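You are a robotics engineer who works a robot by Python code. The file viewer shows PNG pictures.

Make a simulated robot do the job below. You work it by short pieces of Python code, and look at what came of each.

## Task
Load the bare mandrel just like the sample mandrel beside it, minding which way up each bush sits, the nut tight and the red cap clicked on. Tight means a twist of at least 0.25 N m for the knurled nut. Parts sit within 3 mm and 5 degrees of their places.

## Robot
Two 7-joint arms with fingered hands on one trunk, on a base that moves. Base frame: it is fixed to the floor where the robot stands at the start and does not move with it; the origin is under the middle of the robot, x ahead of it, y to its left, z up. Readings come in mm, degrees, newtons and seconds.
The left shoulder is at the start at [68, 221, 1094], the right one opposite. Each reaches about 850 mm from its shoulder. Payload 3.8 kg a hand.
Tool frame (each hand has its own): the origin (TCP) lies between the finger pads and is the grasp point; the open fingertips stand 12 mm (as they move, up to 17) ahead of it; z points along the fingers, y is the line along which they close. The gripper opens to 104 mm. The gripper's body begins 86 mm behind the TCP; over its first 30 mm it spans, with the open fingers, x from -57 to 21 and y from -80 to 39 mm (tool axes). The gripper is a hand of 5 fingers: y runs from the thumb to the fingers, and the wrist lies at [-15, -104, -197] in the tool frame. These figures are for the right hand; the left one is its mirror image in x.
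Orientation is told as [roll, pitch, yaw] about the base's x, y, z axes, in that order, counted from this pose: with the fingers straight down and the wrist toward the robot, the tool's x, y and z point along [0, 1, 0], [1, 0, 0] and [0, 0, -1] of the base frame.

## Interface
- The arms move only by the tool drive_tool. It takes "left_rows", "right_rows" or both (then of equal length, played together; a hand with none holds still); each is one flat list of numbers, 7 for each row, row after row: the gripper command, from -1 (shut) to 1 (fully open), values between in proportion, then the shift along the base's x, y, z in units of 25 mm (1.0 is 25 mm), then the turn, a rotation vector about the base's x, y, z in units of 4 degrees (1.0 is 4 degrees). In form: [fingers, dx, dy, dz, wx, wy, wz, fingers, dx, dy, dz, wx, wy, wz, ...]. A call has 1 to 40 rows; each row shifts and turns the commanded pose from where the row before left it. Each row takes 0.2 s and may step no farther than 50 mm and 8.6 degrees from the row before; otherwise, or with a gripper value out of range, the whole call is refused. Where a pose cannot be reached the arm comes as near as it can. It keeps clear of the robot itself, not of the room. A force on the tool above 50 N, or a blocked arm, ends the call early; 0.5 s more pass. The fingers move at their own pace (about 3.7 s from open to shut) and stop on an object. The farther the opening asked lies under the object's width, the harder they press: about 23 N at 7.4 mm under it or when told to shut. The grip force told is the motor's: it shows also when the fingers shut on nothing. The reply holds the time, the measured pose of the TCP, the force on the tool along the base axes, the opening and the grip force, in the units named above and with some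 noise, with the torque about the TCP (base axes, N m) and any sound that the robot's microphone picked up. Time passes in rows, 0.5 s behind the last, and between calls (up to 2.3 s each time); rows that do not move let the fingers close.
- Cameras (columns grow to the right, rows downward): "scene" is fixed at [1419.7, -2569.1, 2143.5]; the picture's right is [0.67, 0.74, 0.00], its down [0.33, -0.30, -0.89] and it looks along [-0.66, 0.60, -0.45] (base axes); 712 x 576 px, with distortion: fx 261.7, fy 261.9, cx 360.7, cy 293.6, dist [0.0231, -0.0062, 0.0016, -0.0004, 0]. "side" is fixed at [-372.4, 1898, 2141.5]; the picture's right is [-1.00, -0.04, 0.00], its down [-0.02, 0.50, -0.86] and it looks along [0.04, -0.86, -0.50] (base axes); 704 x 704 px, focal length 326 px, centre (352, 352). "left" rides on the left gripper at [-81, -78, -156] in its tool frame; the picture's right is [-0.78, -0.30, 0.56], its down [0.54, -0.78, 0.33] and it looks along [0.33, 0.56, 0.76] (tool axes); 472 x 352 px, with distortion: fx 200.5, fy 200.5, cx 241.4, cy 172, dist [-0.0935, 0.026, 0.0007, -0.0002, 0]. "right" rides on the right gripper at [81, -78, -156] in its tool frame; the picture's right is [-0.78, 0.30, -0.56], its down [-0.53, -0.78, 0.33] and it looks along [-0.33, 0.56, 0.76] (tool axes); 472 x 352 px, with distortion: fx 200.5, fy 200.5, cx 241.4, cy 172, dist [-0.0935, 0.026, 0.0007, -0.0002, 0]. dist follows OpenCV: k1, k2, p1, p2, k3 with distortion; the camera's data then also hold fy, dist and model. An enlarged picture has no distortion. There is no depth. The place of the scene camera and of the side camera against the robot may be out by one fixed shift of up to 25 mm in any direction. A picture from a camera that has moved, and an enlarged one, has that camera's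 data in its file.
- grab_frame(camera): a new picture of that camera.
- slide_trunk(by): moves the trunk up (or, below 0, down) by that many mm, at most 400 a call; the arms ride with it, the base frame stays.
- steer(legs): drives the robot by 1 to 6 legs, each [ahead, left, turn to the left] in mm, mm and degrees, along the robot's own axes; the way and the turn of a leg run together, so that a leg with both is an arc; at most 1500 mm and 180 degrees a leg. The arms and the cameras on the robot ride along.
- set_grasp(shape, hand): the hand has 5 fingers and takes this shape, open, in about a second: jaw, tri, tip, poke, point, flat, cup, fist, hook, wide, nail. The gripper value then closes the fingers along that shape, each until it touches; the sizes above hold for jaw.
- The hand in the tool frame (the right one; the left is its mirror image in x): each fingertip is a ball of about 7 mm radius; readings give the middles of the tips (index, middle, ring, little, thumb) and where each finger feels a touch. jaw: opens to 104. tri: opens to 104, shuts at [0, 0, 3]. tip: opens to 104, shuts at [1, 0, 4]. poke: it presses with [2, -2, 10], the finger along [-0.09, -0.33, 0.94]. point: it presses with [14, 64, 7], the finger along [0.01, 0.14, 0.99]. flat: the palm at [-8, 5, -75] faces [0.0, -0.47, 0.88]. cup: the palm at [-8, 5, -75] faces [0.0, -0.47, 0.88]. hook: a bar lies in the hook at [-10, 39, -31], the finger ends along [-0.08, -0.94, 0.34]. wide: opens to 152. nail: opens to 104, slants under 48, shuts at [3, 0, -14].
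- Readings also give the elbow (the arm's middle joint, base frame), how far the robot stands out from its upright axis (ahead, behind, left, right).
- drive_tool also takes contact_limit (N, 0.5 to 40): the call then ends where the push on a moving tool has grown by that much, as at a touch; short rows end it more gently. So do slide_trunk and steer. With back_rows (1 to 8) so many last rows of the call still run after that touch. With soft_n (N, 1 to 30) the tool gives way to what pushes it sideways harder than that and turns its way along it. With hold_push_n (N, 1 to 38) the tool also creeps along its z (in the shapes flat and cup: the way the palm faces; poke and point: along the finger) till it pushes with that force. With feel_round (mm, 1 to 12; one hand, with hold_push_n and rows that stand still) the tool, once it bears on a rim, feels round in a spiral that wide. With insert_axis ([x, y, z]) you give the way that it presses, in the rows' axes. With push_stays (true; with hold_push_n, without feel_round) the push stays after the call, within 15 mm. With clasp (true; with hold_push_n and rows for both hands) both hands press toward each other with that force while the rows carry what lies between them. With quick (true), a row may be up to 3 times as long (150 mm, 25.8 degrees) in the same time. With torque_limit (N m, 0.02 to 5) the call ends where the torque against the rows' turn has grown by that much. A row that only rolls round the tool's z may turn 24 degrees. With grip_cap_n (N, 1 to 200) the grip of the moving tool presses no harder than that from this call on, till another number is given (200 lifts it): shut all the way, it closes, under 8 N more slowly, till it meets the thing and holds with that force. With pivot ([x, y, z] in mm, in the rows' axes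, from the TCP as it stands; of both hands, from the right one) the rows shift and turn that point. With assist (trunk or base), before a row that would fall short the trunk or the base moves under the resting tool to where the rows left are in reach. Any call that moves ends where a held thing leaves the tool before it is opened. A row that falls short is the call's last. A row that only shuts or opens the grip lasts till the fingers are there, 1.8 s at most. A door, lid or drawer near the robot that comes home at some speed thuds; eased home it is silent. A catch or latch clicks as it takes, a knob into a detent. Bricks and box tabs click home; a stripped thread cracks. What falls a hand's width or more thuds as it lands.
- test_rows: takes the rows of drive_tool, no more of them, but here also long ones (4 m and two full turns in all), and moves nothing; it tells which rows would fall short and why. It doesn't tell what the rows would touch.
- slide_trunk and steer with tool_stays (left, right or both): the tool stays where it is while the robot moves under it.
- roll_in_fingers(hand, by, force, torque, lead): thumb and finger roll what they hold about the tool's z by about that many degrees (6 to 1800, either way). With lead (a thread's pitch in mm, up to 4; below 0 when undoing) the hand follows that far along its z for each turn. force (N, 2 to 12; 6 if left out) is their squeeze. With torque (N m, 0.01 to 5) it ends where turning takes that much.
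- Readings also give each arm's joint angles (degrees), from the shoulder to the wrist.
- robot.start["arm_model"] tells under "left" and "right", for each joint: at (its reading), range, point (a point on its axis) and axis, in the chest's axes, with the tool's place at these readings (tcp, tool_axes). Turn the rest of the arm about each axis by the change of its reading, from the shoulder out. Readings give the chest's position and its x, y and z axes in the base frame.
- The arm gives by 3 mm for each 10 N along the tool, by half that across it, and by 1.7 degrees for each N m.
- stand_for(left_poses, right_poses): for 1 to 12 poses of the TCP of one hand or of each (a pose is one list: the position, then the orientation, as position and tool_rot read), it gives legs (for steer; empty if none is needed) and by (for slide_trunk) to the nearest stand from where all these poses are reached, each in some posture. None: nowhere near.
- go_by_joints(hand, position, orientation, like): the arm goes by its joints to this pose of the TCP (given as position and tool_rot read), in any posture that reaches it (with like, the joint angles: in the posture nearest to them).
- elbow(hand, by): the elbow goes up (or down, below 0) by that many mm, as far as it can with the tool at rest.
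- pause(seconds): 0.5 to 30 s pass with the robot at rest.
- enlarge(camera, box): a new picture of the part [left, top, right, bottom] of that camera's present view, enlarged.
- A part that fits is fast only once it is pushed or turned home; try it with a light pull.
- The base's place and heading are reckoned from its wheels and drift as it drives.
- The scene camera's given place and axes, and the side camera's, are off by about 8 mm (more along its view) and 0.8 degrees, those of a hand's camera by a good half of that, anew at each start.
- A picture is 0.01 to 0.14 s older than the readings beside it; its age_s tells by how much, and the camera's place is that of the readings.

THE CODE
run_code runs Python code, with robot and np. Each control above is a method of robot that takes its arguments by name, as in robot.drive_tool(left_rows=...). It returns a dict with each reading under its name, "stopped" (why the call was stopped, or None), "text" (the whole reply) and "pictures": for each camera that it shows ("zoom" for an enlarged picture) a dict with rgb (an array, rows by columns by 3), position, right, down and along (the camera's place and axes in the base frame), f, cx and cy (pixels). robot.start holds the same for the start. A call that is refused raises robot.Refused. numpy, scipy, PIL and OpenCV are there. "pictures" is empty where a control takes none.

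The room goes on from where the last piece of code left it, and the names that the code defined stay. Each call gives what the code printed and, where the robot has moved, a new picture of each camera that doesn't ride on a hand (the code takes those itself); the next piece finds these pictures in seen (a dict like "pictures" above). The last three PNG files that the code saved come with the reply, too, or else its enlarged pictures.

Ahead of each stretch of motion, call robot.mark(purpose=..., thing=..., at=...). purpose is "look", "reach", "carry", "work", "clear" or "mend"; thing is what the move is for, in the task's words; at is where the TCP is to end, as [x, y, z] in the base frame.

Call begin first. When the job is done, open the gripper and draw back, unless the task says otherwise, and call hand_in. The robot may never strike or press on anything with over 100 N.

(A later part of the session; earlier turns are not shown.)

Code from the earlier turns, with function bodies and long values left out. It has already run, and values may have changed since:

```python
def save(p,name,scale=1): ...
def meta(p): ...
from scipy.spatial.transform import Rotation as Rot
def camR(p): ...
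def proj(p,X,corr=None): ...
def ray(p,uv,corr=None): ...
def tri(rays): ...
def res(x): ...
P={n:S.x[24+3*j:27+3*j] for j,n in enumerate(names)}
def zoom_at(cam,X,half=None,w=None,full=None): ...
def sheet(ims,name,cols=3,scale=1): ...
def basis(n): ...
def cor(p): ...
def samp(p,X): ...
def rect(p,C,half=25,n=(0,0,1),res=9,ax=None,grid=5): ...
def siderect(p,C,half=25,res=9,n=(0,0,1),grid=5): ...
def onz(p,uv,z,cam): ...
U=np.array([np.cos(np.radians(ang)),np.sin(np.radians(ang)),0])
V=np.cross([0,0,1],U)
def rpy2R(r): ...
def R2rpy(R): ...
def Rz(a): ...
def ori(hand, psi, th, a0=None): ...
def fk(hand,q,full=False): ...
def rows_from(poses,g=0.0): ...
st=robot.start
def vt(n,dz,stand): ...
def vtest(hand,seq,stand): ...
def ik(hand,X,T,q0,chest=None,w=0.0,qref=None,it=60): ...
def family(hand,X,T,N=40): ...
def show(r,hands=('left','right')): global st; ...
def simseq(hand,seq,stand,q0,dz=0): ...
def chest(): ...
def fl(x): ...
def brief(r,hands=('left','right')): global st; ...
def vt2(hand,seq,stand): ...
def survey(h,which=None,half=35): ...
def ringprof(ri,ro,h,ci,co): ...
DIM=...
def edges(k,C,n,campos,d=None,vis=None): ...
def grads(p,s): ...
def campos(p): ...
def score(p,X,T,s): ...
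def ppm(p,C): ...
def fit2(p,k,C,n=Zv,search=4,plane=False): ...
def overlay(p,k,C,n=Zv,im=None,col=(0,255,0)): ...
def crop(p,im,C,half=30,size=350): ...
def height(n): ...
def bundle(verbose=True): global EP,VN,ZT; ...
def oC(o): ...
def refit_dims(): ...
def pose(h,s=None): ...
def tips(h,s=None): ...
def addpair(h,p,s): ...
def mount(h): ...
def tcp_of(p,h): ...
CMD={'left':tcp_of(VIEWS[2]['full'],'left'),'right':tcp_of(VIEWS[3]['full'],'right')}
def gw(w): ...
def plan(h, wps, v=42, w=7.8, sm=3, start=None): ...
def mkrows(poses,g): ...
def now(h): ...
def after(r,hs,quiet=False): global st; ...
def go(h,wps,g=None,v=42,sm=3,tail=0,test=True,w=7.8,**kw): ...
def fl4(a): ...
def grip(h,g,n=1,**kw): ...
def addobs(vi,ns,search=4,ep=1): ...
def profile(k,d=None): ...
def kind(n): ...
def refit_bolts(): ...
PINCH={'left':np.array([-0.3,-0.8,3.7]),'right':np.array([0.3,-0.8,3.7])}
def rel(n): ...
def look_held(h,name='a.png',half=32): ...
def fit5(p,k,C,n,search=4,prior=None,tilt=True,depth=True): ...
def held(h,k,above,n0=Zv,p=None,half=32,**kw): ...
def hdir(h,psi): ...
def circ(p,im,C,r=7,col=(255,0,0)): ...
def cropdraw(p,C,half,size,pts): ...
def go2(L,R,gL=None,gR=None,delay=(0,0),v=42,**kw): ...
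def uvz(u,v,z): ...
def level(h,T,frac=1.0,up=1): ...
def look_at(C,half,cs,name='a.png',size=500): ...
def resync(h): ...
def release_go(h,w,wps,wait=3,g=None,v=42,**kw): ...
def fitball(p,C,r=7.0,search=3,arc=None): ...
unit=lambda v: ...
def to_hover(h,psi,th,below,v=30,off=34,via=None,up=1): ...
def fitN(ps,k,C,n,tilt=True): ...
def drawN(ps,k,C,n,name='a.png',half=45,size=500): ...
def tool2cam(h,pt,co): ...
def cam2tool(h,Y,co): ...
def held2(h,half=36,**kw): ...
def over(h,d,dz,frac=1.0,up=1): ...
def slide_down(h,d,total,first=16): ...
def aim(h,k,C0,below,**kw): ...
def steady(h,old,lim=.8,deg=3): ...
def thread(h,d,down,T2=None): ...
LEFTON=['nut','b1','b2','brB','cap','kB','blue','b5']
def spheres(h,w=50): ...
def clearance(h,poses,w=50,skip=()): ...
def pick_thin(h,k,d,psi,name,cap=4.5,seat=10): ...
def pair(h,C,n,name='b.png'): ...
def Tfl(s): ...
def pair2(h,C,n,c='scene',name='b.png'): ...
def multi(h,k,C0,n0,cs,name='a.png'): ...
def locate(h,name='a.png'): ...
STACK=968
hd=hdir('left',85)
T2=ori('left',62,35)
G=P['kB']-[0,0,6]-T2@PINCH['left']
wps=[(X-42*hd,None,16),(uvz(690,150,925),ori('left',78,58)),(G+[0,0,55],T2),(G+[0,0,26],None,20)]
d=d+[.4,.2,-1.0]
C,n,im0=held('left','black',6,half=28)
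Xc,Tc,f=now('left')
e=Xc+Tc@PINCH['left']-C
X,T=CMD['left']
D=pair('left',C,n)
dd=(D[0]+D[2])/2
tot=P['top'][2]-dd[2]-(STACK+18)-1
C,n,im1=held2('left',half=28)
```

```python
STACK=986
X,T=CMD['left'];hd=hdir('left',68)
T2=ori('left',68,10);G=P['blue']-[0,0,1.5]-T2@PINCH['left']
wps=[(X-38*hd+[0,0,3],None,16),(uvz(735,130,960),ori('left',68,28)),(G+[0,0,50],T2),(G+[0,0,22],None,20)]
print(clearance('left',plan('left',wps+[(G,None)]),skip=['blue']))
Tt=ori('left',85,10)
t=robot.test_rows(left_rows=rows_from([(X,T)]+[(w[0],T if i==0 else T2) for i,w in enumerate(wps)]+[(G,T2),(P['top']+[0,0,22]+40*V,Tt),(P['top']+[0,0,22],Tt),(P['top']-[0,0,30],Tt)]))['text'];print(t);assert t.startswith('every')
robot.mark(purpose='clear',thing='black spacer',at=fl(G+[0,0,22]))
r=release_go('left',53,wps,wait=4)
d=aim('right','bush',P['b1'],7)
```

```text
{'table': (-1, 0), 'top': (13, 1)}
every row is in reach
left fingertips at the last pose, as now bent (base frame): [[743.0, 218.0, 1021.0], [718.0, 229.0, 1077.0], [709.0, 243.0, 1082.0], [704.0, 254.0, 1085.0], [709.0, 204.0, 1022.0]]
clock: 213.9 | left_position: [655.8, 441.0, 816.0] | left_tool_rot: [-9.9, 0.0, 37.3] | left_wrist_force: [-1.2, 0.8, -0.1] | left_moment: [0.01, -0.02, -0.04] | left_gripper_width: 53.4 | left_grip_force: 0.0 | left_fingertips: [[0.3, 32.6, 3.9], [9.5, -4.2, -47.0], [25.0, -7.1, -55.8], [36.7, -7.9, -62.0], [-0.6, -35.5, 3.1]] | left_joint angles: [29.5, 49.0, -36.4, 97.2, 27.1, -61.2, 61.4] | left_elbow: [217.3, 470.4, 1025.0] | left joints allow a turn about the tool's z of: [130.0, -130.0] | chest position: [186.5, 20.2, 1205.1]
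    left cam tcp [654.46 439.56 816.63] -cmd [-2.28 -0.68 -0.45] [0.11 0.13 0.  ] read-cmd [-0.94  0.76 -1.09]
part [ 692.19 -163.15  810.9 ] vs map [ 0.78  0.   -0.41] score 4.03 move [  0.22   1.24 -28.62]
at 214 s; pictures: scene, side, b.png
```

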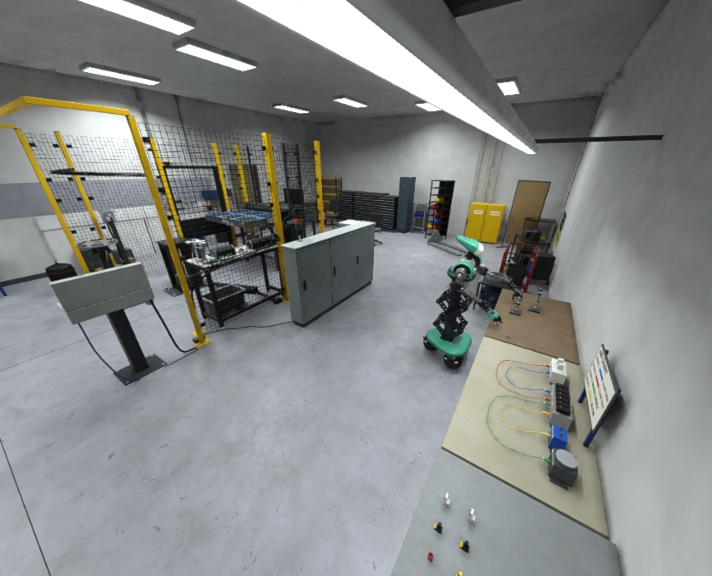

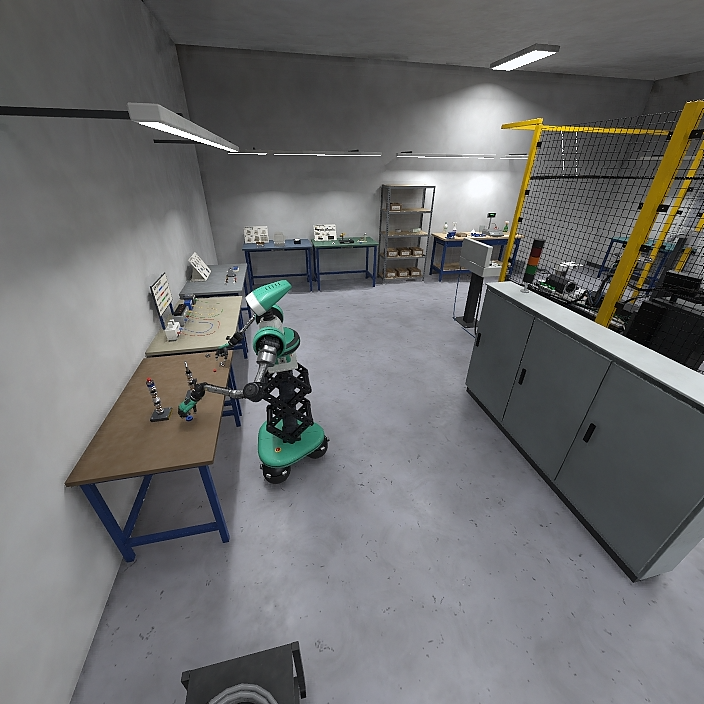

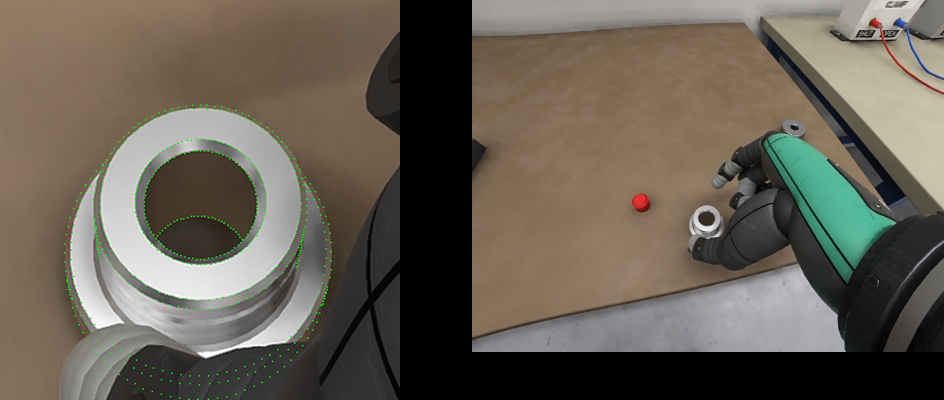

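```python
X,T=CMD['right'];LEFTON.remove('b1')
robot.mark(purpose='reach',thing='fifth bush',at=fl(X+d))
r=go('right',[(X+d,None)],v=14,sm=2)
r=grip('right',-1,grip_cap_n=5.5)
C,n,im0=held('right','bush',7.5);Xc,Tc,f=now('right');e=Xc+Tc@PINCH['right']-C;print('pinch-part',e,e@hdir('right',60))
sheet([im0],'a.png',cols=1)
assert abs(e@hdir('right',60)-0.6)<1.3 and -10<e[2]<-5 and np.degrees(np.linalg.norm(n[:2]))<1.5
X,T=CMD['right']
robot.mark(purpose='carry',thing='fifth bush, flange down',at=fl(np.r_[P['top'][:2],STACK+21]))
r=to_hover('right',72,33,28,v=28,off=38,via=[(X+3*U+[0,0,10],None,5),(X+25*U+15*V+[0,0,48],None,18)])
C,n,im1=held2('right');sheet([im0,im1],'a.png',cols=2)
D=pair('right',C,n)
```

```text
clock: 215.0 | right_position: [691.8, -165.3, 803.3] | right_tool_rot: [32.9, 0.3, -14.8] | right_wrist_force: [0.0, 0.2, 0.1] | right_moment: [0.01, 0.0, 0.01] | right_gripper_width: 50.0 | right_grip_force: 0.0 | right_fingertips: [[0.7, 31.2, 4.2], [-8.3, -4.5, -46.8], [-24.1, -7.3, -57.0], [-36.0, -7.7, -62.1], [-0.2, -32.8, 2.7]] | right_joint angles: [37.4, 84.7, -75.2, 117.0, -0.3, -27.3, 131.7] | right_elbow: [387.3, -454.0, 1158.9] | right joints allow a turn about the tool's z of: [120.0, -10.0] | chest position: [186.5, 20.1, 1205.1]
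    right cam tcp [ 691.63 -164.77  803.24] -cmd [-0.76  0.2  -0.58] [-0.01  0.28 -0.07] read-cmd [-0.58 -0.33 -0.52]
clock: 217.5 | right_position: [691.8, -165.3, 803.1] | right_tool_rot: [32.9, 0.2, -14.8] | right_wrist_force: [0.0, -0.5, 2.2] | right_mean force: [-0.04, -0.07, 0.31] | right_moment: [0.0, 0.03, 0.02] | right_gripper_width: 21.7 | right_grip_force: 5.5 | right_fingertips: [[0.7, 17.0, 4.2], [-7.8, -2.4, -57.0], [-23.9, -5.8, -63.7], [-37.6, -7.1, -68.6], [-0.3, -22.9, 3.4]] | right_touch: [[0.9, 12.0, 4.7], -, -, -, [-0.4, -16.6, 3.3]] | right_joint angles: [37.4, 84.6, -75.1, 116.9, -0.4, -27.2, 131.8] | right_elbow: [387.4, -454.1, 1160.0] | right joints allow a turn about the tool's z of: [120.0, -10.0] | chest position: [186.2, 20.2, 1205.1]
    right cam tcp [ 691.65 -164.73  803.1 ] -cmd [-0.73  0.24 -0.72] [-0.    0.24 -0.06] read-cmd [-0.58 -0.33 -0.72]
held bush top centre in tool [ 5.26 -4.36 -5.12] axis(base) deg [ 0.22 -0.08] score 3.88 C [ 687.88 -162.05  810.27]
pinch-part [ 3.03  0.38 -7.4 ] 1.1324989741124554
clock: 222.2 | right_position: [731.2, 173.3, 1085.3] | right_tool_rot: [32.8, 0.0, -2.6] | right_wrist_force: [0.0, -1.0, -0.6] | right_moment: [-0.01, 0.02, 0.01] | right_gripper_width: 21.0 | right_grip_force: 5.9 | right_fingertips: [[0.3, 17.0, 5.1], [-7.8, -2.5, -57.8], [-24.9, -5.2, -65.1], [-37.2, -5.2, -70.3], [0.9, -23.6, 3.4]] | right_touch: [[1.2, 12.2, 5.7], -, -, -, [0.7, -17.5, 3.0]] | right_joint angles: [81.0, 32.9, -67.7, 106.2, 45.6, -75.9, 97.5] | right_elbow: [561.9, -252.3, 1149.0] | right joints allow a turn about the tool's z of: [110.0, -60.0] | chest position: [186.7, 20.4, 1204.8]
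    right cam tcp [ 731.6   173.42 1084.65] -cmd [ 2.16  0.49 -0.11] [-0.04  0.04 -0.08] read-cmd [1.75 0.37 0.54]
held bush in tool [ 5.24 -4.42 -5.05] moved [-0.02 -0.06  0.07] turned [0.16 1.39 0.1 ] axis(base) [ 0.16 -1.35] score 2.89 C [ 727.27  175.29 1091.74]
hand cam: tip [ 728.36  213.06 1054.92] 4.24 tip-part [  1.09  37.77 -36.82]
side tip-part [  0.14  37.48 -34.66] mismatch [-0.6  -0.91  1.8 ] 3.4 tipfit [-0.04 -0.04  0.02]
scene tip-part [  0.34  37.48 -35.13] mismatch [-0.96  0.33  1.42] 1.95 tipfit [ 0.36  0.04 -0.13]
at 222 s; pictures: scene, side, a.png, b.png
```

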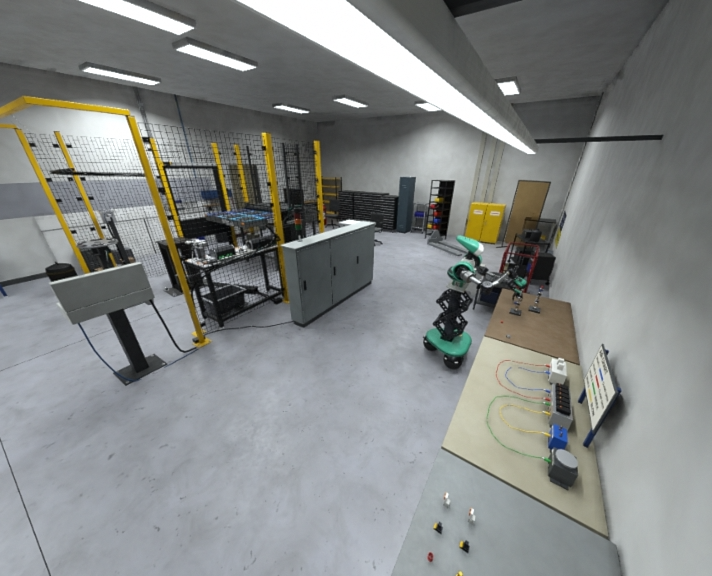

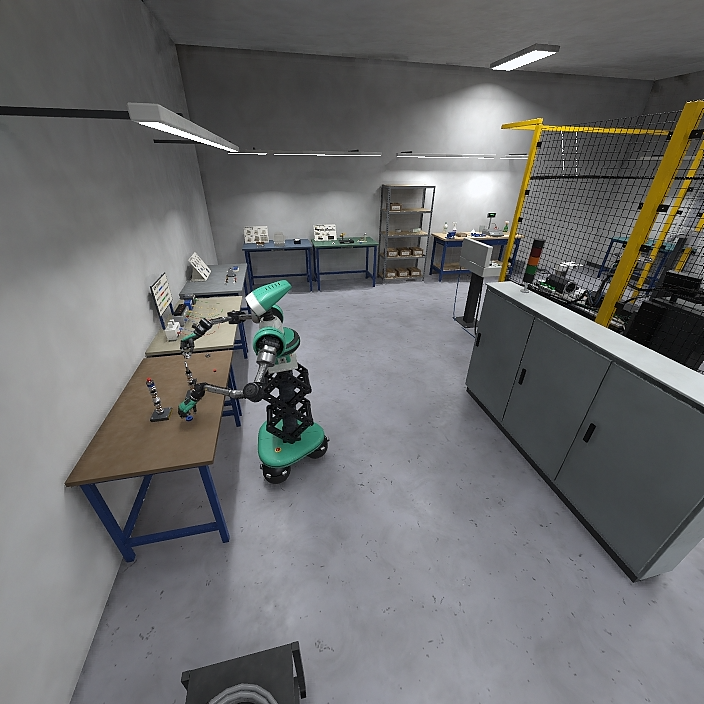

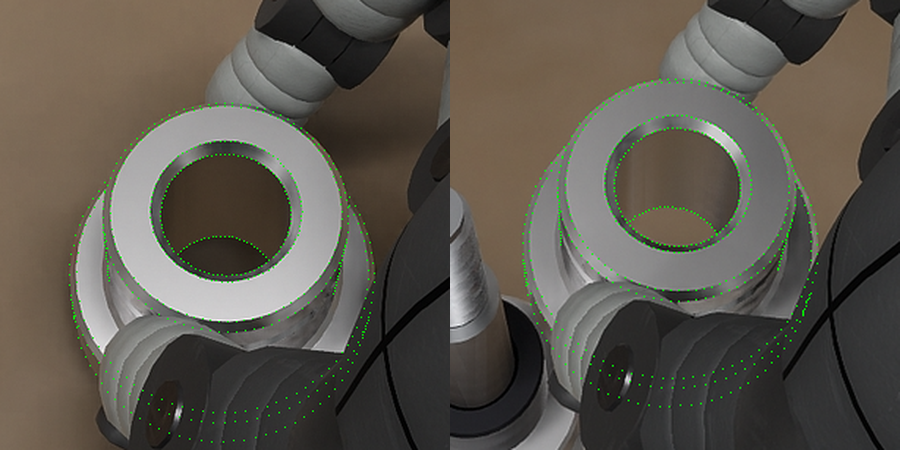

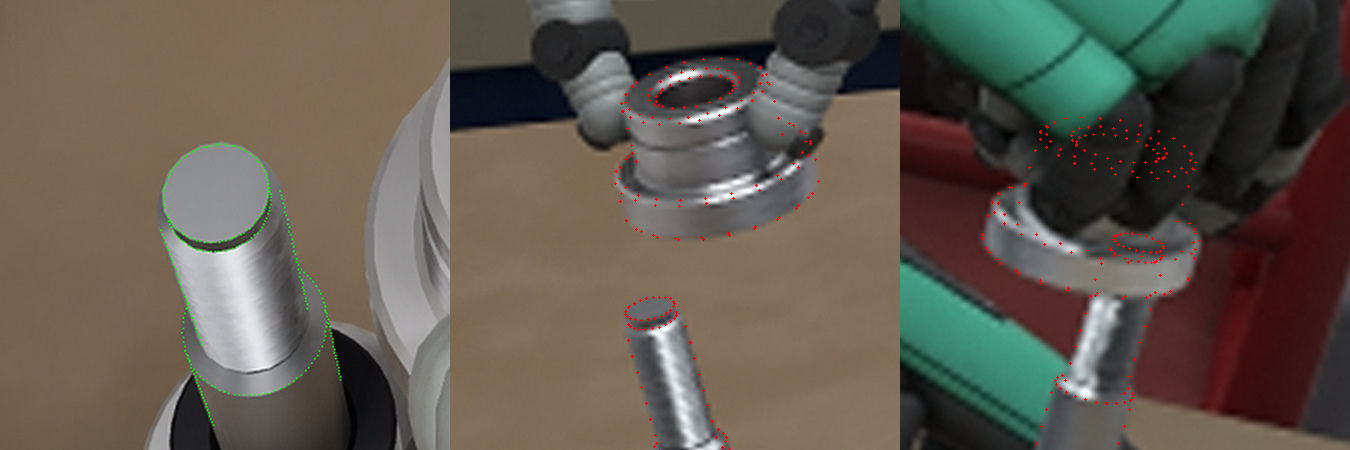

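```python
X2,T2=over('right',D[1],0.5)
r=go('right',[(X2,T2,16),(X2+[0,0,-38],None,5)],sm=2)
C,n,im1=held2('right')
D=pair('right',C,n)
assert np.linalg.norm(D[1][:2])<2.1 and np.linalg.norm(D[1]-D[0])<3
tot=P['top'][2]-D[1][2]-(STACK+28)-0.7;print(tot)
X,T=CMD['right'];d=np.r_[D[1][:2],0]
r=go('right',[(X+d+[0,0,-1.5],None,2),(X+d+[0,0,-tot],None)],v=4.5,sm=1,contact_limit=2.5)
C,n,im1=held2('right')
ps=look_at(C-[0,0,10],55,['right','side','scene'])
```

```text
clock: 225.0 | right_position: [730.1, 211.3, 1047.3] | right_tool_rot: [31.7, -0.1, -2.7] | right_wrist_force: [-0.5, 0.5, -0.8] | right_moment: [0.0, 0.0, 0.01] | right_gripper_width: 21.0 | right_grip_force: 5.4 | right_fingertips: [[0.3, 17.0, 5.1], [-7.8, -2.5, -57.8], [-24.9, -5.2, -65.1], [-37.2, -5.2, -70.3], [0.9, -23.6, 3.4]] | right_touch: [[1.1, 12.0, 4.7], -, -, -, [-0.4, -17.1, 2.9]] | right_joint angles: [79.5, 26.2, -71.8, 100.5, 40.5, -74.3, 99.7] | right_elbow: [568.2, -217.6, 1138.2] | right joints allow a turn about the tool's z of: [120.0, -60.0] | chest position: [186.6, 20.4, 1205.4]
    right cam tcp [ 730.09  210.51 1047.55] -cmd [0.48 0.27 0.23] [ 0.05  0.1  -0.05] read-cmd [ 0.5   1.06 -0.02]
held bush in tool [ 5.15 -4.33 -4.87] moved [-0.09  0.09  0.18] turned [-0.49  0.06 -0.3 ] axis(base) [-0.51 -0.13] score 3.01 C [ 725.83  212.55 1054.39]
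hand cam: tip [ 727.42  212.51 1054.92] 3.86 tip-part [ 1.58 -0.04  0.53]
side tip-part [ 1.4  -0.08  0.84] mismatch [-0.3   0.08  0.38] 3.21 tipfit [ 0.05  0.11 -0.12]
scene tip-part [ 1.54 -0.04  0.7 ] mismatch [-0.1   0.33  0.06] 1.81 tipfit [ 0.15  0.02 -0.04]
39.38011296592735
clock: 227.7 | right_position: [731.9, 210.4, 1007.9] | right_tool_rot: [31.7, -0.1, -2.7] | right_wrist_force: [0.1, 0.1, -0.8] | right_moment: [0.01, 0.02, 0.03] | right_gripper_width: 21.0 | right_grip_force: 5.5 | right_fingertips: [[0.3, 17.0, 5.1], [-7.8, -2.5, -57.8], [-24.9, -5.2, -65.1], [-37.2, -5.2, -70.3], [0.9, -23.6, 3.4]] | right_touch: [[1.7, 11.8, 4.4], -, -, -, [0.8, -16.4, 2.4]] | right_joint angles: [76.6, 26.9, -74.6, 100.0, 36.9, -70.4, 101.5] | right_elbow: [562.7, -220.3, 1124.5] | right joints allow a turn about the tool's z of: [130.0, -60.0] | chest position: [186.7, 19.2, 1204.6]
    right cam tcp [ 731.58  209.62 1008.42] -cmd [ 0.58 -0.54  0.47] [0.03 0.19 0.  ] read-cmd [ 0.89  0.24 -0.04]
held bush in tool [ 5.31 -4.21 -4.84] moved [0.16 0.12 0.03] turned [-0.43  0.2  -0.26] axis(base) [-0.93 -0.29] score 2.25 C [ 727.47  211.8  1015.32]
at 228 s; pictures: scene, side, b.png, a.png
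```

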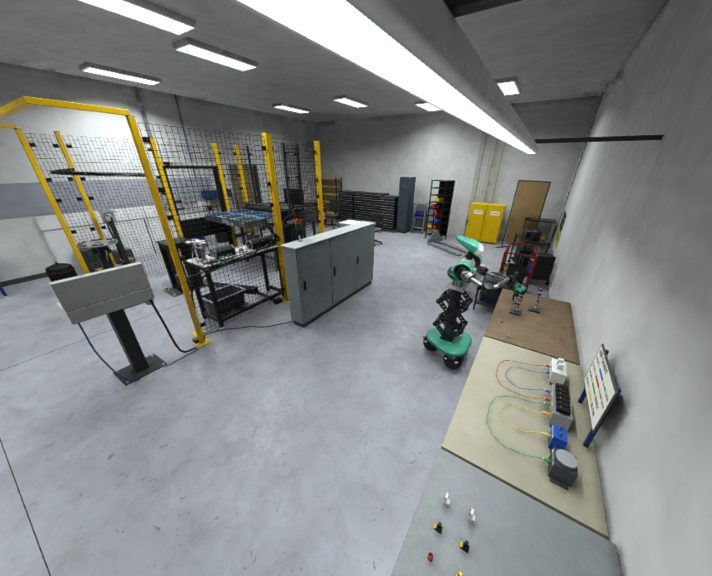

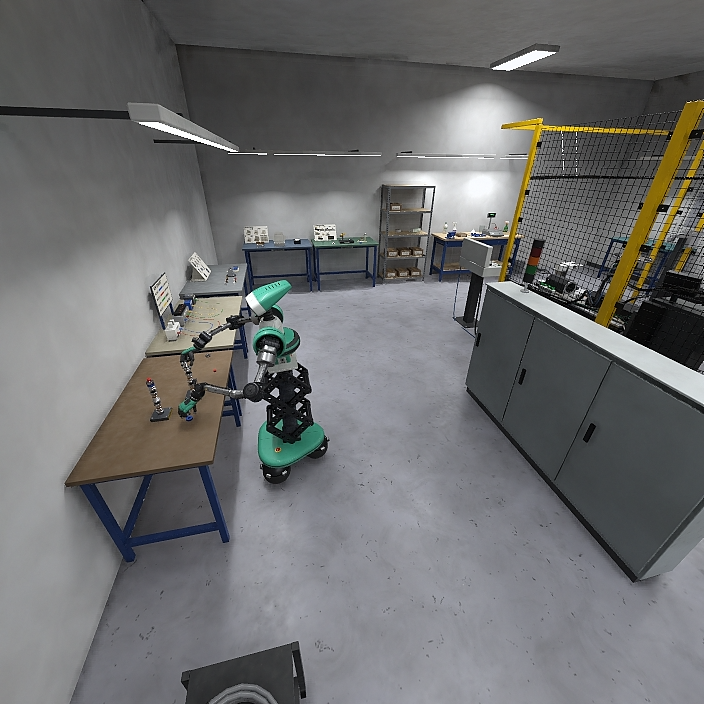

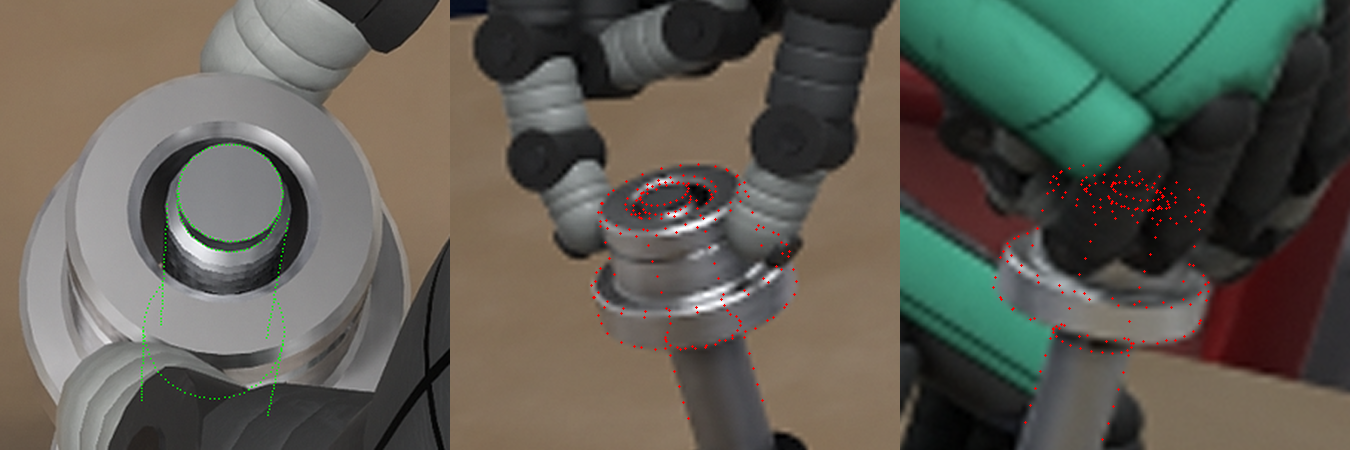

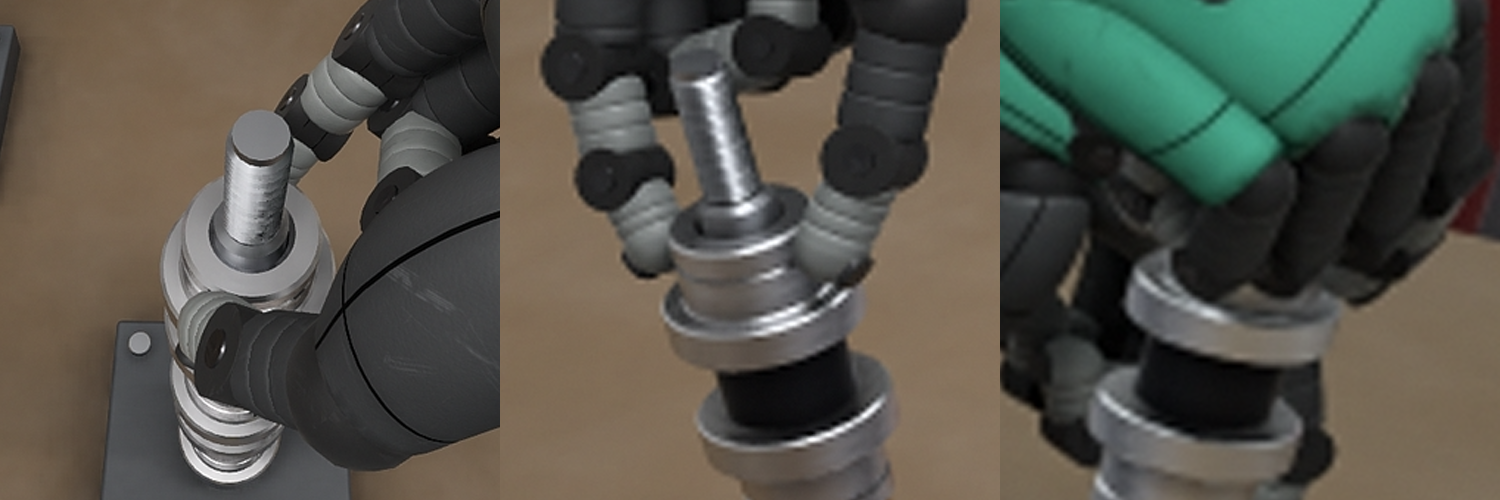

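```python
look_at(P['top']-[0,0,50],70,['right','side','scene'])
```

```text
at 228 s; pictures: a.png
```

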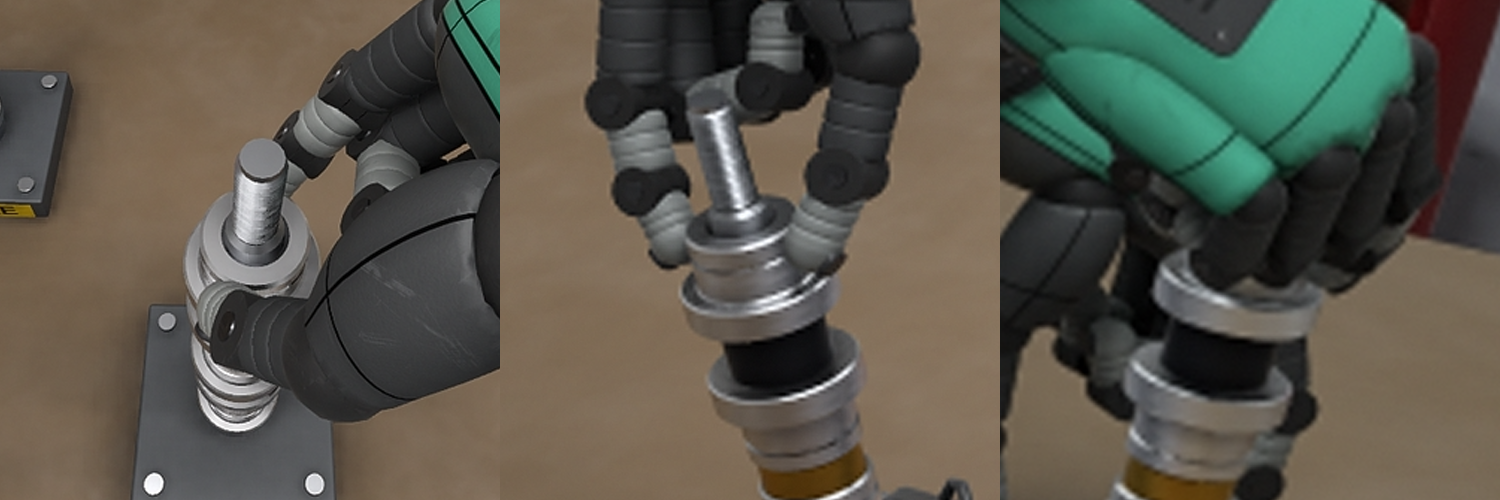

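```python
h='right';X,T=CMD[h];hd=hdir(h,72)
def longrows(poses,g=0):
    out=[]
    for (X0,T0),(X1,T1) in zip(poses[:-1],poses[1:]):
        out+= [g]+list((X1-X0)/25)+list(np.degrees(Rot.from_matrix(T1@T0.T).as_rotvec())/4)
    return fl4(np.array(out))
for psn in (70,85):
  Tn=ori(h,psn,0);Xn=P['nut']+[0,0,-5]-Tn@PINCH[h]
  base=[(X,T),(X-80*hd+[0,0,10],T),(Xn+[0,0,60],Tn),(Xn,Tn),(Xn+[0,0,100],Tn)]
  print(psn,robot.test_rows(right_rows=longrows(base))['text'])
  for ps in (70,80,90,100,110,120,130,140,150,165,180):
    Tm=ori(h,ps,0);Xm=P['top']-Tm@PINCH[h]
    print('  ',ps,robot.test_rows(right_rows=longrows(base+[(Xm+[0,0,25],Tm),(Xm+[0,0,-20],Tm)]))['text'][:200])
print(st['text'])
```

```text
70 every row is in reach
right fingertips at the last pose, as now bent (base frame): [[871.0, -294.0, 892.0], [850.0, -300.0, 954.0], [847.0, -317.0, 961.0], [845.0, -329.0, 966.0], [831.0, -290.0, 893.0]]
   70 every row is in reach
right fingertips at the last pose, as now bent (base frame): [[745.0, 209.0, 1033.0], [725.0, 203.0, 1095.0], [722.0, 186.0, 1102.0], [720.0, 175.0, 1107.0], [706.0, 214.0, 1034.
   80 every row is in reach
right fingertips at the last pose, as now bent (base frame): [[746.0, 213.0, 1033.0], [727.0, 203.0, 1095.0], [726.0, 186.0, 1102.0], [726.0, 174.0, 1107.0], [706.0, 210.0, 1034.
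   90 every row is in reach
right fingertips at the last pose, as now bent (base frame): [[746.0, 216.0, 1033.0], [728.0, 203.0, 1095.0], [731.0, 186.0, 1102.0], [733.0, 174.0, 1107.0], [707.0, 206.0, 1034.
   100 every row is in reach
right fingertips at the last pose, as now bent (base frame): [[745.0, 219.0, 1033.0], [730.0, 203.0, 1095.0], [736.0, 187.0, 1102.0], [740.0, 176.0, 1107.0], [708.0, 203.0, 1034.
   110 every row is in reach
right fingertips at the last pose, as now bent (base frame): [[744.0, 222.0, 1033.0], [732.0, 204.0, 1095.0], [740.0, 189.0, 1102.0], [746.0, 179.0, 1107.0], [710.0, 200.0, 1034.
   120 every row is in reach
right fingertips at the last pose, as now bent (base frame): [[742.0, 225.0, 1033.0], [733.0, 205.0, 1095.0], [744.0, 192.0, 1102.0], [752.0, 182.0, 1107.0], [713.0, 197.0, 1034.
   130 every row is in reach
right fingertips at the last pose, as now bent (base frame): [[739.0, 227.0, 1033.0], [735.0, 206.0, 1095.0], [747.0, 195.0, 1102.0], [757.0, 187.0, 1107.0], [716.0, 195.0, 1034.
   140 every row is in reach
right fingertips at the last pose, as now bent (base frame): [[737.0, 229.0, 1033.0], [736.0, 208.0, 1095.0], [750.0, 199.0, 1102.0], [761.0, 193.0, 1107.0], [719.0, 193.0, 1034.
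   150 every row is in reach
right fingertips at the last pose, as now bent (base frame): [[734.0, 230.0, 1033.0], [737.0, 209.0, 1095.0], [753.0, 203.0, 1102.0], [764.0, 199.0, 1107.0], [723.0, 192.0, 1034.
   165 every row is in reach
right fingertips at the last pose, as now bent (base frame): [[729.0, 232.0, 1033.0], [737.0, 212.0, 1095.0], [754.0, 210.0, 1102.0], [766.0, 209.0, 1107.0], [728.0, 192.0, 1034.
   180 every row is in reach
right fingertips at the last pose, as now bent (base frame): [[724.0, 232.0, 1033.0], [737.0, 214.0, 1095.0], [754.0, 217.0, 1102.0], [766.0, 219.0, 1107.0], [734.0, 193.0, 1034.
85 every row is in reach
right fingertips at the last pose, as now bent (base frame): [[871.0, -289.0, 892.0], [853.0, -300.0, 954.0], [854.0, -317.0, 961.0], [855.0, -329.0, 966.0], [831.0, -295.0, 893.0]]
   70 every row is in reach
right fingertips at the last pose, as now bent (base frame): [[745.0, 209.0, 1033.0], [725.0, 203.0, 1095.0], [722.0, 186.0, 1102.0], [720.0, 174.0, 1107.0], [706.0, 214.0, 1034.
   80 every row is in reach
right fingertips at the last pose, as now bent (base frame): [[746.0, 213.0, 1033.0], [727.0, 203.0, 1095.0], [726.0, 186.0, 1102.0], [726.0, 174.0, 1107.0], [706.0, 210.0, 1034.
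   90 every row is in reach
right fingertips at the last pose, as now bent (base frame): [[746.0, 216.0, 1033.0], [728.0, 203.0, 1095.0], [731.0, 186.0, 1102.0], [733.0, 174.0, 1107.0], [707.0, 206.0, 1034.
   100 every row is in reach
right fingertips at the last pose, as now bent (base frame): [[745.0, 219.0, 1033.0], [730.0, 203.0, 1095.0], [736.0, 187.0, 1102.0], [740.0, 176.0, 1107.0], [708.0, 203.0, 1034.
   110 every row is in reach
right fingertips at the last pose, as now bent (base frame): [[744.0, 222.0, 1033.0], [732.0, 204.0, 1095.0], [740.0, 189.0, 1102.0], [746.0, 179.0, 1107.0], [710.0, 200.0, 1034.
   120 every row is in reach
right fingertips at the last pose, as now bent (base frame): [[742.0, 225.0, 1033.0], [733.0, 205.0, 1095.0], [744.0, 192.0, 1102.0], [752.0, 182.0, 1107.0], [713.0, 197.0, 1034.
   130 every row is in reach
right fingertips at the last pose, as now bent (base frame): [[740.0, 227.0, 1033.0], [735.0, 206.0, 1095.0], [748.0, 195.0, 1102.0], [757.0, 187.0, 1107.0], [716.0, 195.0, 1034.
   140 every row is in reach
right fingertips at the last pose, as now bent (base frame): [[737.0, 229.0, 1033.0], [736.0, 208.0, 1095.0], [750.0, 199.0, 1102.0], [761.0, 193.0, 1107.0], [719.0, 193.0, 1034.
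   150 every row is in reach
right fingertips at the last pose, as now bent (base frame): [[734.0, 230.0, 1033.0], [737.0, 209.0, 1095.0], [753.0, 203.0, 1102.0], [764.0, 199.0, 1107.0], [723.0, 192.0, 1034.
   165 every row is in reach
right fingertips at the last pose, as now bent (base frame): [[729.0, 232.0, 1033.0], [737.0, 212.0, 1095.0], [754.0, 210.0, 1102.0], [766.0, 209.0, 1107.0], [728.0, 192.0, 1034.
   180 every row is in reach
right fingertips at the last pose, as now bent (base frame): [[724.0, 232.0, 1033.0], [737.0, 214.0, 1095.0], [754.0, 217.0, 1102.0], [766.0, 219.0, 1107.0], [734.0, 193.0, 1034.
clock: 227.7
left_position: [656.0, 441.2, 816.0]
left_tool_rot: [-10.0, 0.0, 37.4]
left_wrist_force: [-0.3, -0.2, -0.2]
left_moment: [0.02, 0.0, 0.0]
left_gripper_width: 53.4
left_grip_force: 0.1
left_shape: tip
left_fingertips: [[0.3, 32.6, 3.9], [9.5, -4.2, -47.0], [25.0, -7.1, -55.8], [36.7, -7.9, -62.0], [-0.6, -35.5, 3.1]]
left_joint angles: [29.5, 49.0, -36.3, 97.3, 27.1, -61.3, 61.4]
left_elbow: [221.5, 471.5, 1025.0]
right_position: [731.9, 210.4, 1007.9]
right_tool_rot: [31.7, -0.1, -2.7]
right_wrist_force: [0.1, 0.1, -0.8]
right_moment: [0.01, 0.02, 0.03]
right_gripper_width: 21.0
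right_grip_force: 5.5
right_shape: tip
right_fingertips: [[0.3, 17.0, 5.1], [-7.8, -2.5, -57.8], [-24.9, -5.2, -65.1], [-37.2, -5.2, -70.3], [0.9, -23.6, 3.4]]
right_touch: [[1.7, 11.8, 4.4], -, -, -, [0.8, -16.4, 2.4]]
right_joint angles: [76.6, 26.9, -74.6, 100.0, 36.9, -70.4, 101.5]
right_elbow: [562.7, -220.3, 1124.5]
right joints allow a turn about the tool's z of: [130.0, -60.0]
trunk travel left (down, up): [-277.0, 180.0]
robot x, y, heading: [190.4, 21.4, 14.5]
stands out: [611.0, 377.0, 510.0, 396.0]
chest position: [186.7, 19.2, 1204.6]
chest axes: [[0.9638, 0.2519, -0.087], [-0.2529, 0.9675, -0.0002], [0.0841, 0.0222, 0.9962]]
at 228 s; pictures: scene, side
```

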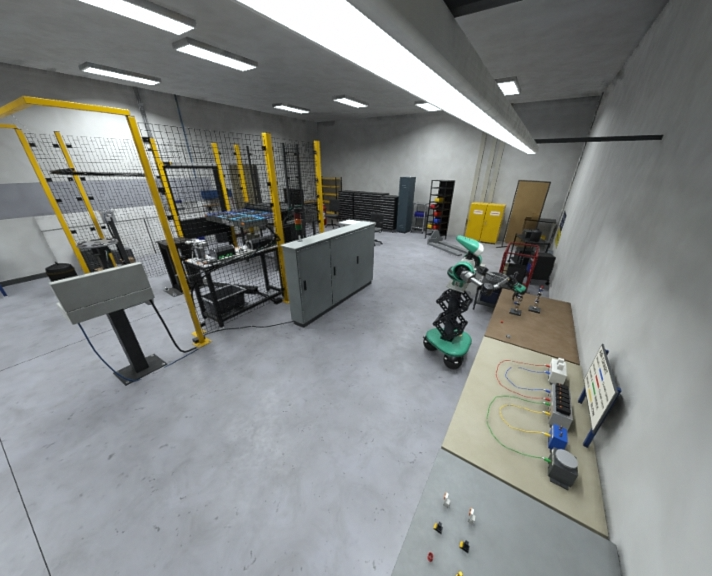

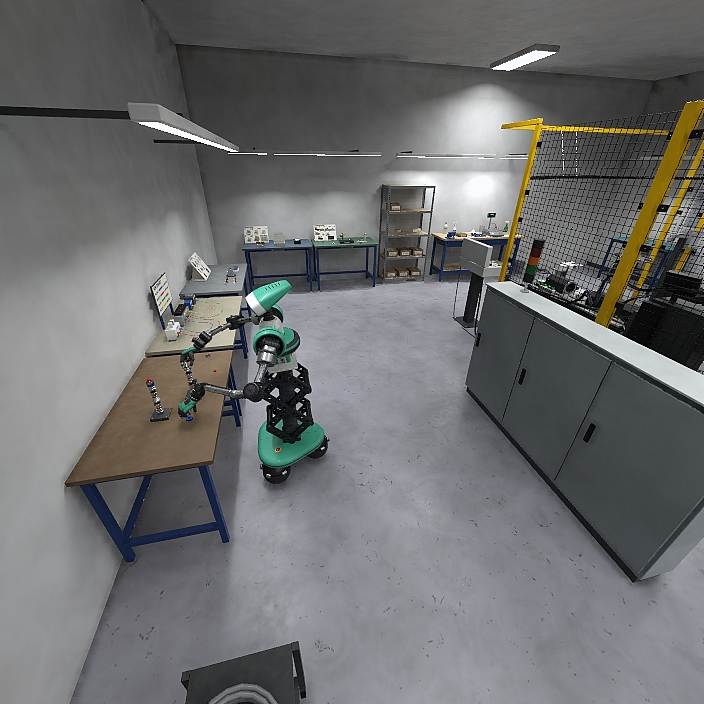

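```python
h='right';X,T=CMD[h];hd=hdir(h,72)
Tn=ori(h,80,0);Xn=P['nut']+[0,0,-5.5]-Tn@PINCH[h]
wps=[(X-35*hd+[0,0,5],None,16),(X-80*hd,None),(Xn+[0,0,70],Tn),(Xn+[0,0,26],None,18)]
print(clearance(h,plan(h,wps),skip=('nut',)))
robot.mark(purpose='clear',thing='fifth bush',at=fl(Xn+[0,0,26]))
r=release_go(h,53,wps,wait=4);STACK=1014
look_at(P['top']-[0,0,50],70,['side','scene'])
d=aim('left','blue',P['blue'],1.5)
```

```text
{'table': (26, 0), 'top': (12, 1)}
clock: 233.9 | right_position: [856.4, -292.4, 819.0] | right_tool_rot: [0.1, 0.0, 5.3] | right_wrist_force: [0.2, 0.1, -0.2] | right_moment: [-0.03, 0.0, -0.03] | right_gripper_width: 53.2 | right_grip_force: 0.2 | right_fingertips: [[0.1, 34.6, 3.2], [-8.5, -4.1, -47.1], [-25.5, -7.3, -54.4], [-36.7, -7.7, -61.6], [1.0, -35.0, 3.0]] | right_joint angles: [64.8, 68.8, -80.9, 76.6, 65.4, -34.7, 29.3] | right_elbow: [462.0, -406.5, 1141.4] | right joints allow a turn about the tool's z of: [110.0, -10.0] | chest position: [186.6, 18.9, 1204.8]
    right cam tcp [ 854.37 -292.23  820.02] -cmd [ 0.52  0.36 -1.88] [0.05 0.01 0.01] read-cmd [ 2.55  0.19 -2.89]
part [654.72 438.27 795.1 ] vs map [-0.68 -0.76  0.91] score 3.99 move [  1.35   0.   -21.25]
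at 234 s; pictures: scene, side, a.png, b.png
```

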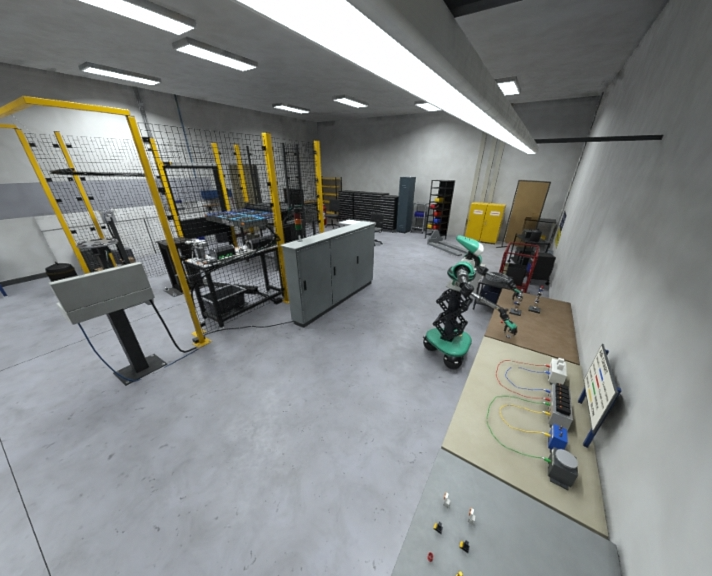

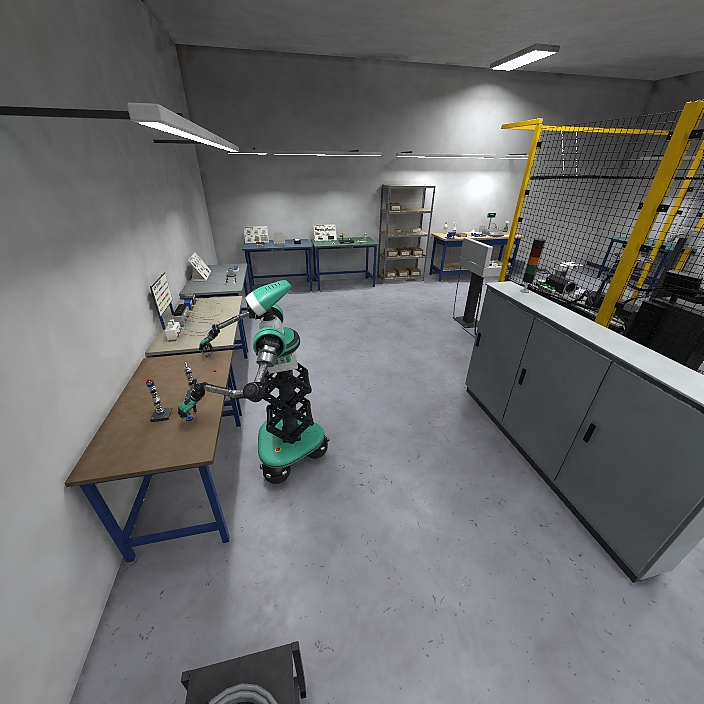

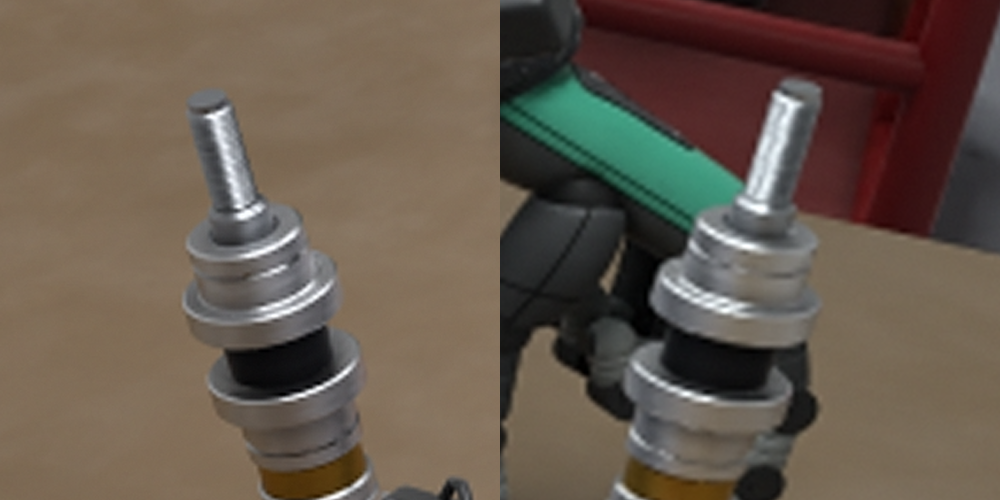

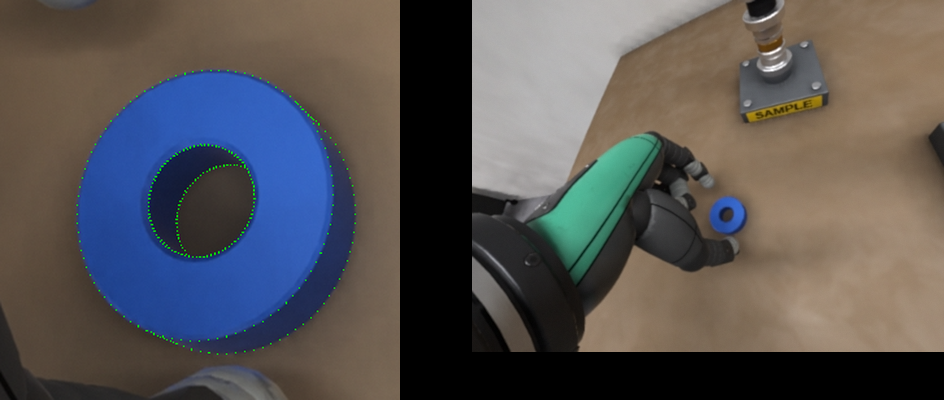

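```python
pick_thin('left','blue',d,68,'blue washer',cap=4.5,seat=11)
```

```text
clock: 236.2 | left_position: [658.3, 439.5, 791.8] | left_tool_rot: [-10.0, 0.0, 37.4] | left_wrist_force: [0.7, -0.5, 0.0] | left_moment: [-0.01, -0.02, -0.01] | left_gripper_width: 53.4 | left_grip_force: 0.0 | left_fingertips: [[0.3, 32.6, 3.9], [9.5, -4.2, -47.0], [25.0, -7.1, -55.8], [36.7, -7.9, -62.0], [-0.6, -35.5, 3.1]] | left_joint angles: [28.7, 47.0, -37.2, 93.9, 25.0, -58.4, 61.5] | left_elbow: [224.5, 465.3, 1017.1] | left joints allow a turn about the tool's z of: [120.0, -120.0] | chest position: [186.7, 18.9, 1204.8]
    left cam tcp [657.23 438.17 793.16] -cmd [-0.86 -2.08  0.32] [0.04 0.06 0.03] read-cmd [ 0.21 -0.75 -1.04]
held blue top centre in tool [ 0.4  -1.88 -2.17] axis(base) deg [0. 0.] score 3.9 C [655.26 437.64 795.23]
pinch-part [ 0.62 -0.68 -4.07] 0.9201514899756499
Traceback (most recent call last):
  File "code93", line 1, in <module>
    pick_thin('left','blue',d,68,'blue washer',cap=4.5,seat=11)
    ~~~~~~~~~^^^^^^^^^^^^^^^^^^^^^^^^^^^^^^^^^^^^^^^^^^^^^^^^^^
  File "code70", line 7, in pick_thin
    assert -4<e[2]<0.6
           ^^^^^^^^^^^
AssertionError
at 236 s; pictures: scene, side, 928_zoom.png
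```

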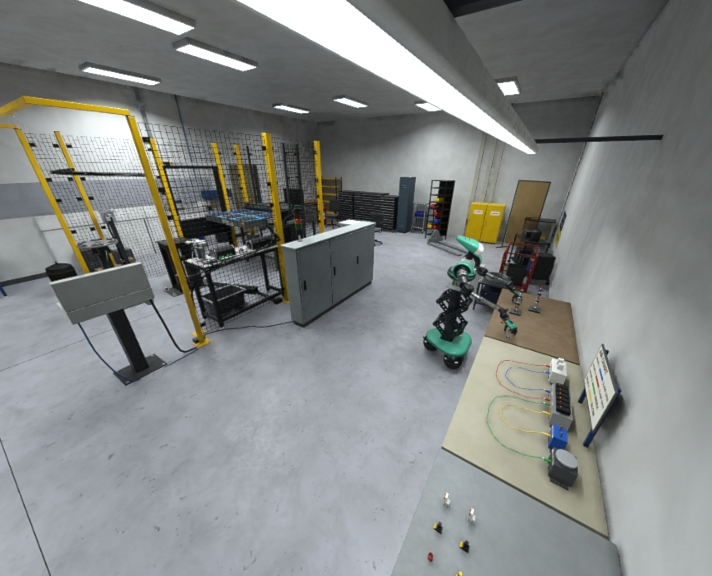

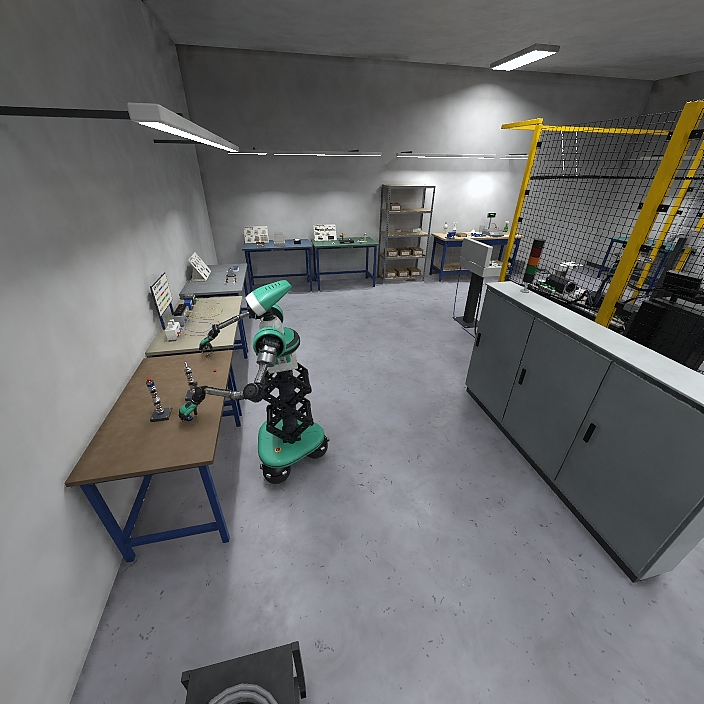

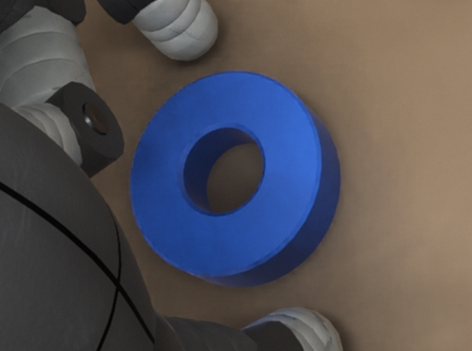

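```python
h='left';X,T=CMD[h]
r=grip(h,-1,n=1,grip_cap_n=4.5)
C,n,im0=held(h,'blue',4)
if st['left_grip_force']>3.5:
    robot.mark(purpose='carry',thing='blue washer',at=fl(np.r_[P['top'][:2],STACK+8]))
    r=go(h,[(X+[0,0,7],None)],v=4,sm=1.5)
    C,n,im1=held2(h,half=32);sheet([im0,im1],'b.png',cols=2)
look_at(C,40,[h,'side','scene'])
```

```text
clock: 237.7 | left_position: [658.4, 439.6, 791.9] | left_tool_rot: [-10.0, 0.0, 37.4] | left_wrist_force: [-0.4, 0.1, 0.0] | left_mean force: [-0.01, 0.0, 0.1] | left_moment: [0.0, 0.01, 0.02] | left_gripper_width: 28.8 | left_grip_force: 4.7 | left_fingertips: [[0.4, 21.0, 4.6], [9.1, -4.0, -51.0], [24.9, -5.8, -59.4], [35.7, -7.6, -65.7], [-0.2, -26.5, 3.8]] | left_touch: [[-1.1, 17.0, 4.8], -, -, -, [0.9, -21.3, 3.9]] | left_joint angles: [28.7, 47.0, -37.2, 93.9, 25.0, -58.4, 61.5] | left_elbow: [224.5, 465.3, 1017.1] | left joints allow a turn about the tool's z of: [120.0, -120.0] | chest position: [186.6, 18.9, 1204.8]
    left cam tcp [657.34 438.3  793.28] -cmd [-0.75 -1.95  0.44] [0.04 0.06 0.03] read-cmd [ 0.31 -0.65 -0.94]
held blue top centre in tool [ 0.92 -4.37 -2.41] axis(base) deg [ 0.61 -0.22] score 3.55 C [653.06 436.7  795.5 ]
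clock: 238.8 | left_position: [657.9, 440.2, 800.3] | left_tool_rot: [-9.9, 0.0, 37.4] | left_wrist_force: [-0.2, 0.8, -1.1] | left_moment: [-0.02, -0.01, 0.02] | left_gripper_width: 27.9 | left_grip_force: 4.7 | left_fingertips: [[0.4, 21.0, 4.6], [7.8, -2.9, -57.2], [24.4, -5.7, -62.8], [37.1, -7.5, -68.1], [-0.2, -26.5, 3.8]] | left_touch: [[-0.7, 16.3, 5.2], -, -, -, [1.4, -21.0, 2.6]] | left_joint angles: [28.9, 47.5, -36.9, 94.8, 25.6, -59.2, 61.3] | left_elbow: [220.8, 467.0, 1019.3] | left joints allow a turn about the tool's z of: [120.0, -120.0] | chest position: [186.8, 18.9, 1204.8]
    left cam tcp [658.29 439.49 799.64] -cmd [ 0.2  -0.76 -0.2 ] [0.15 0.04 0.02] read-cmd [-0.19 -0.05  0.46]
held blue in tool [ 0.94 -4.37 -1.69] moved [ 0.02 -0.    0.72] turned [ 0.19 -0.54 -0.04] axis(base) [0.43 0.23] score 3.57 C [654.08 437.8  801.14]
at 239 s; pictures: scene, side, b.png, a.png
```

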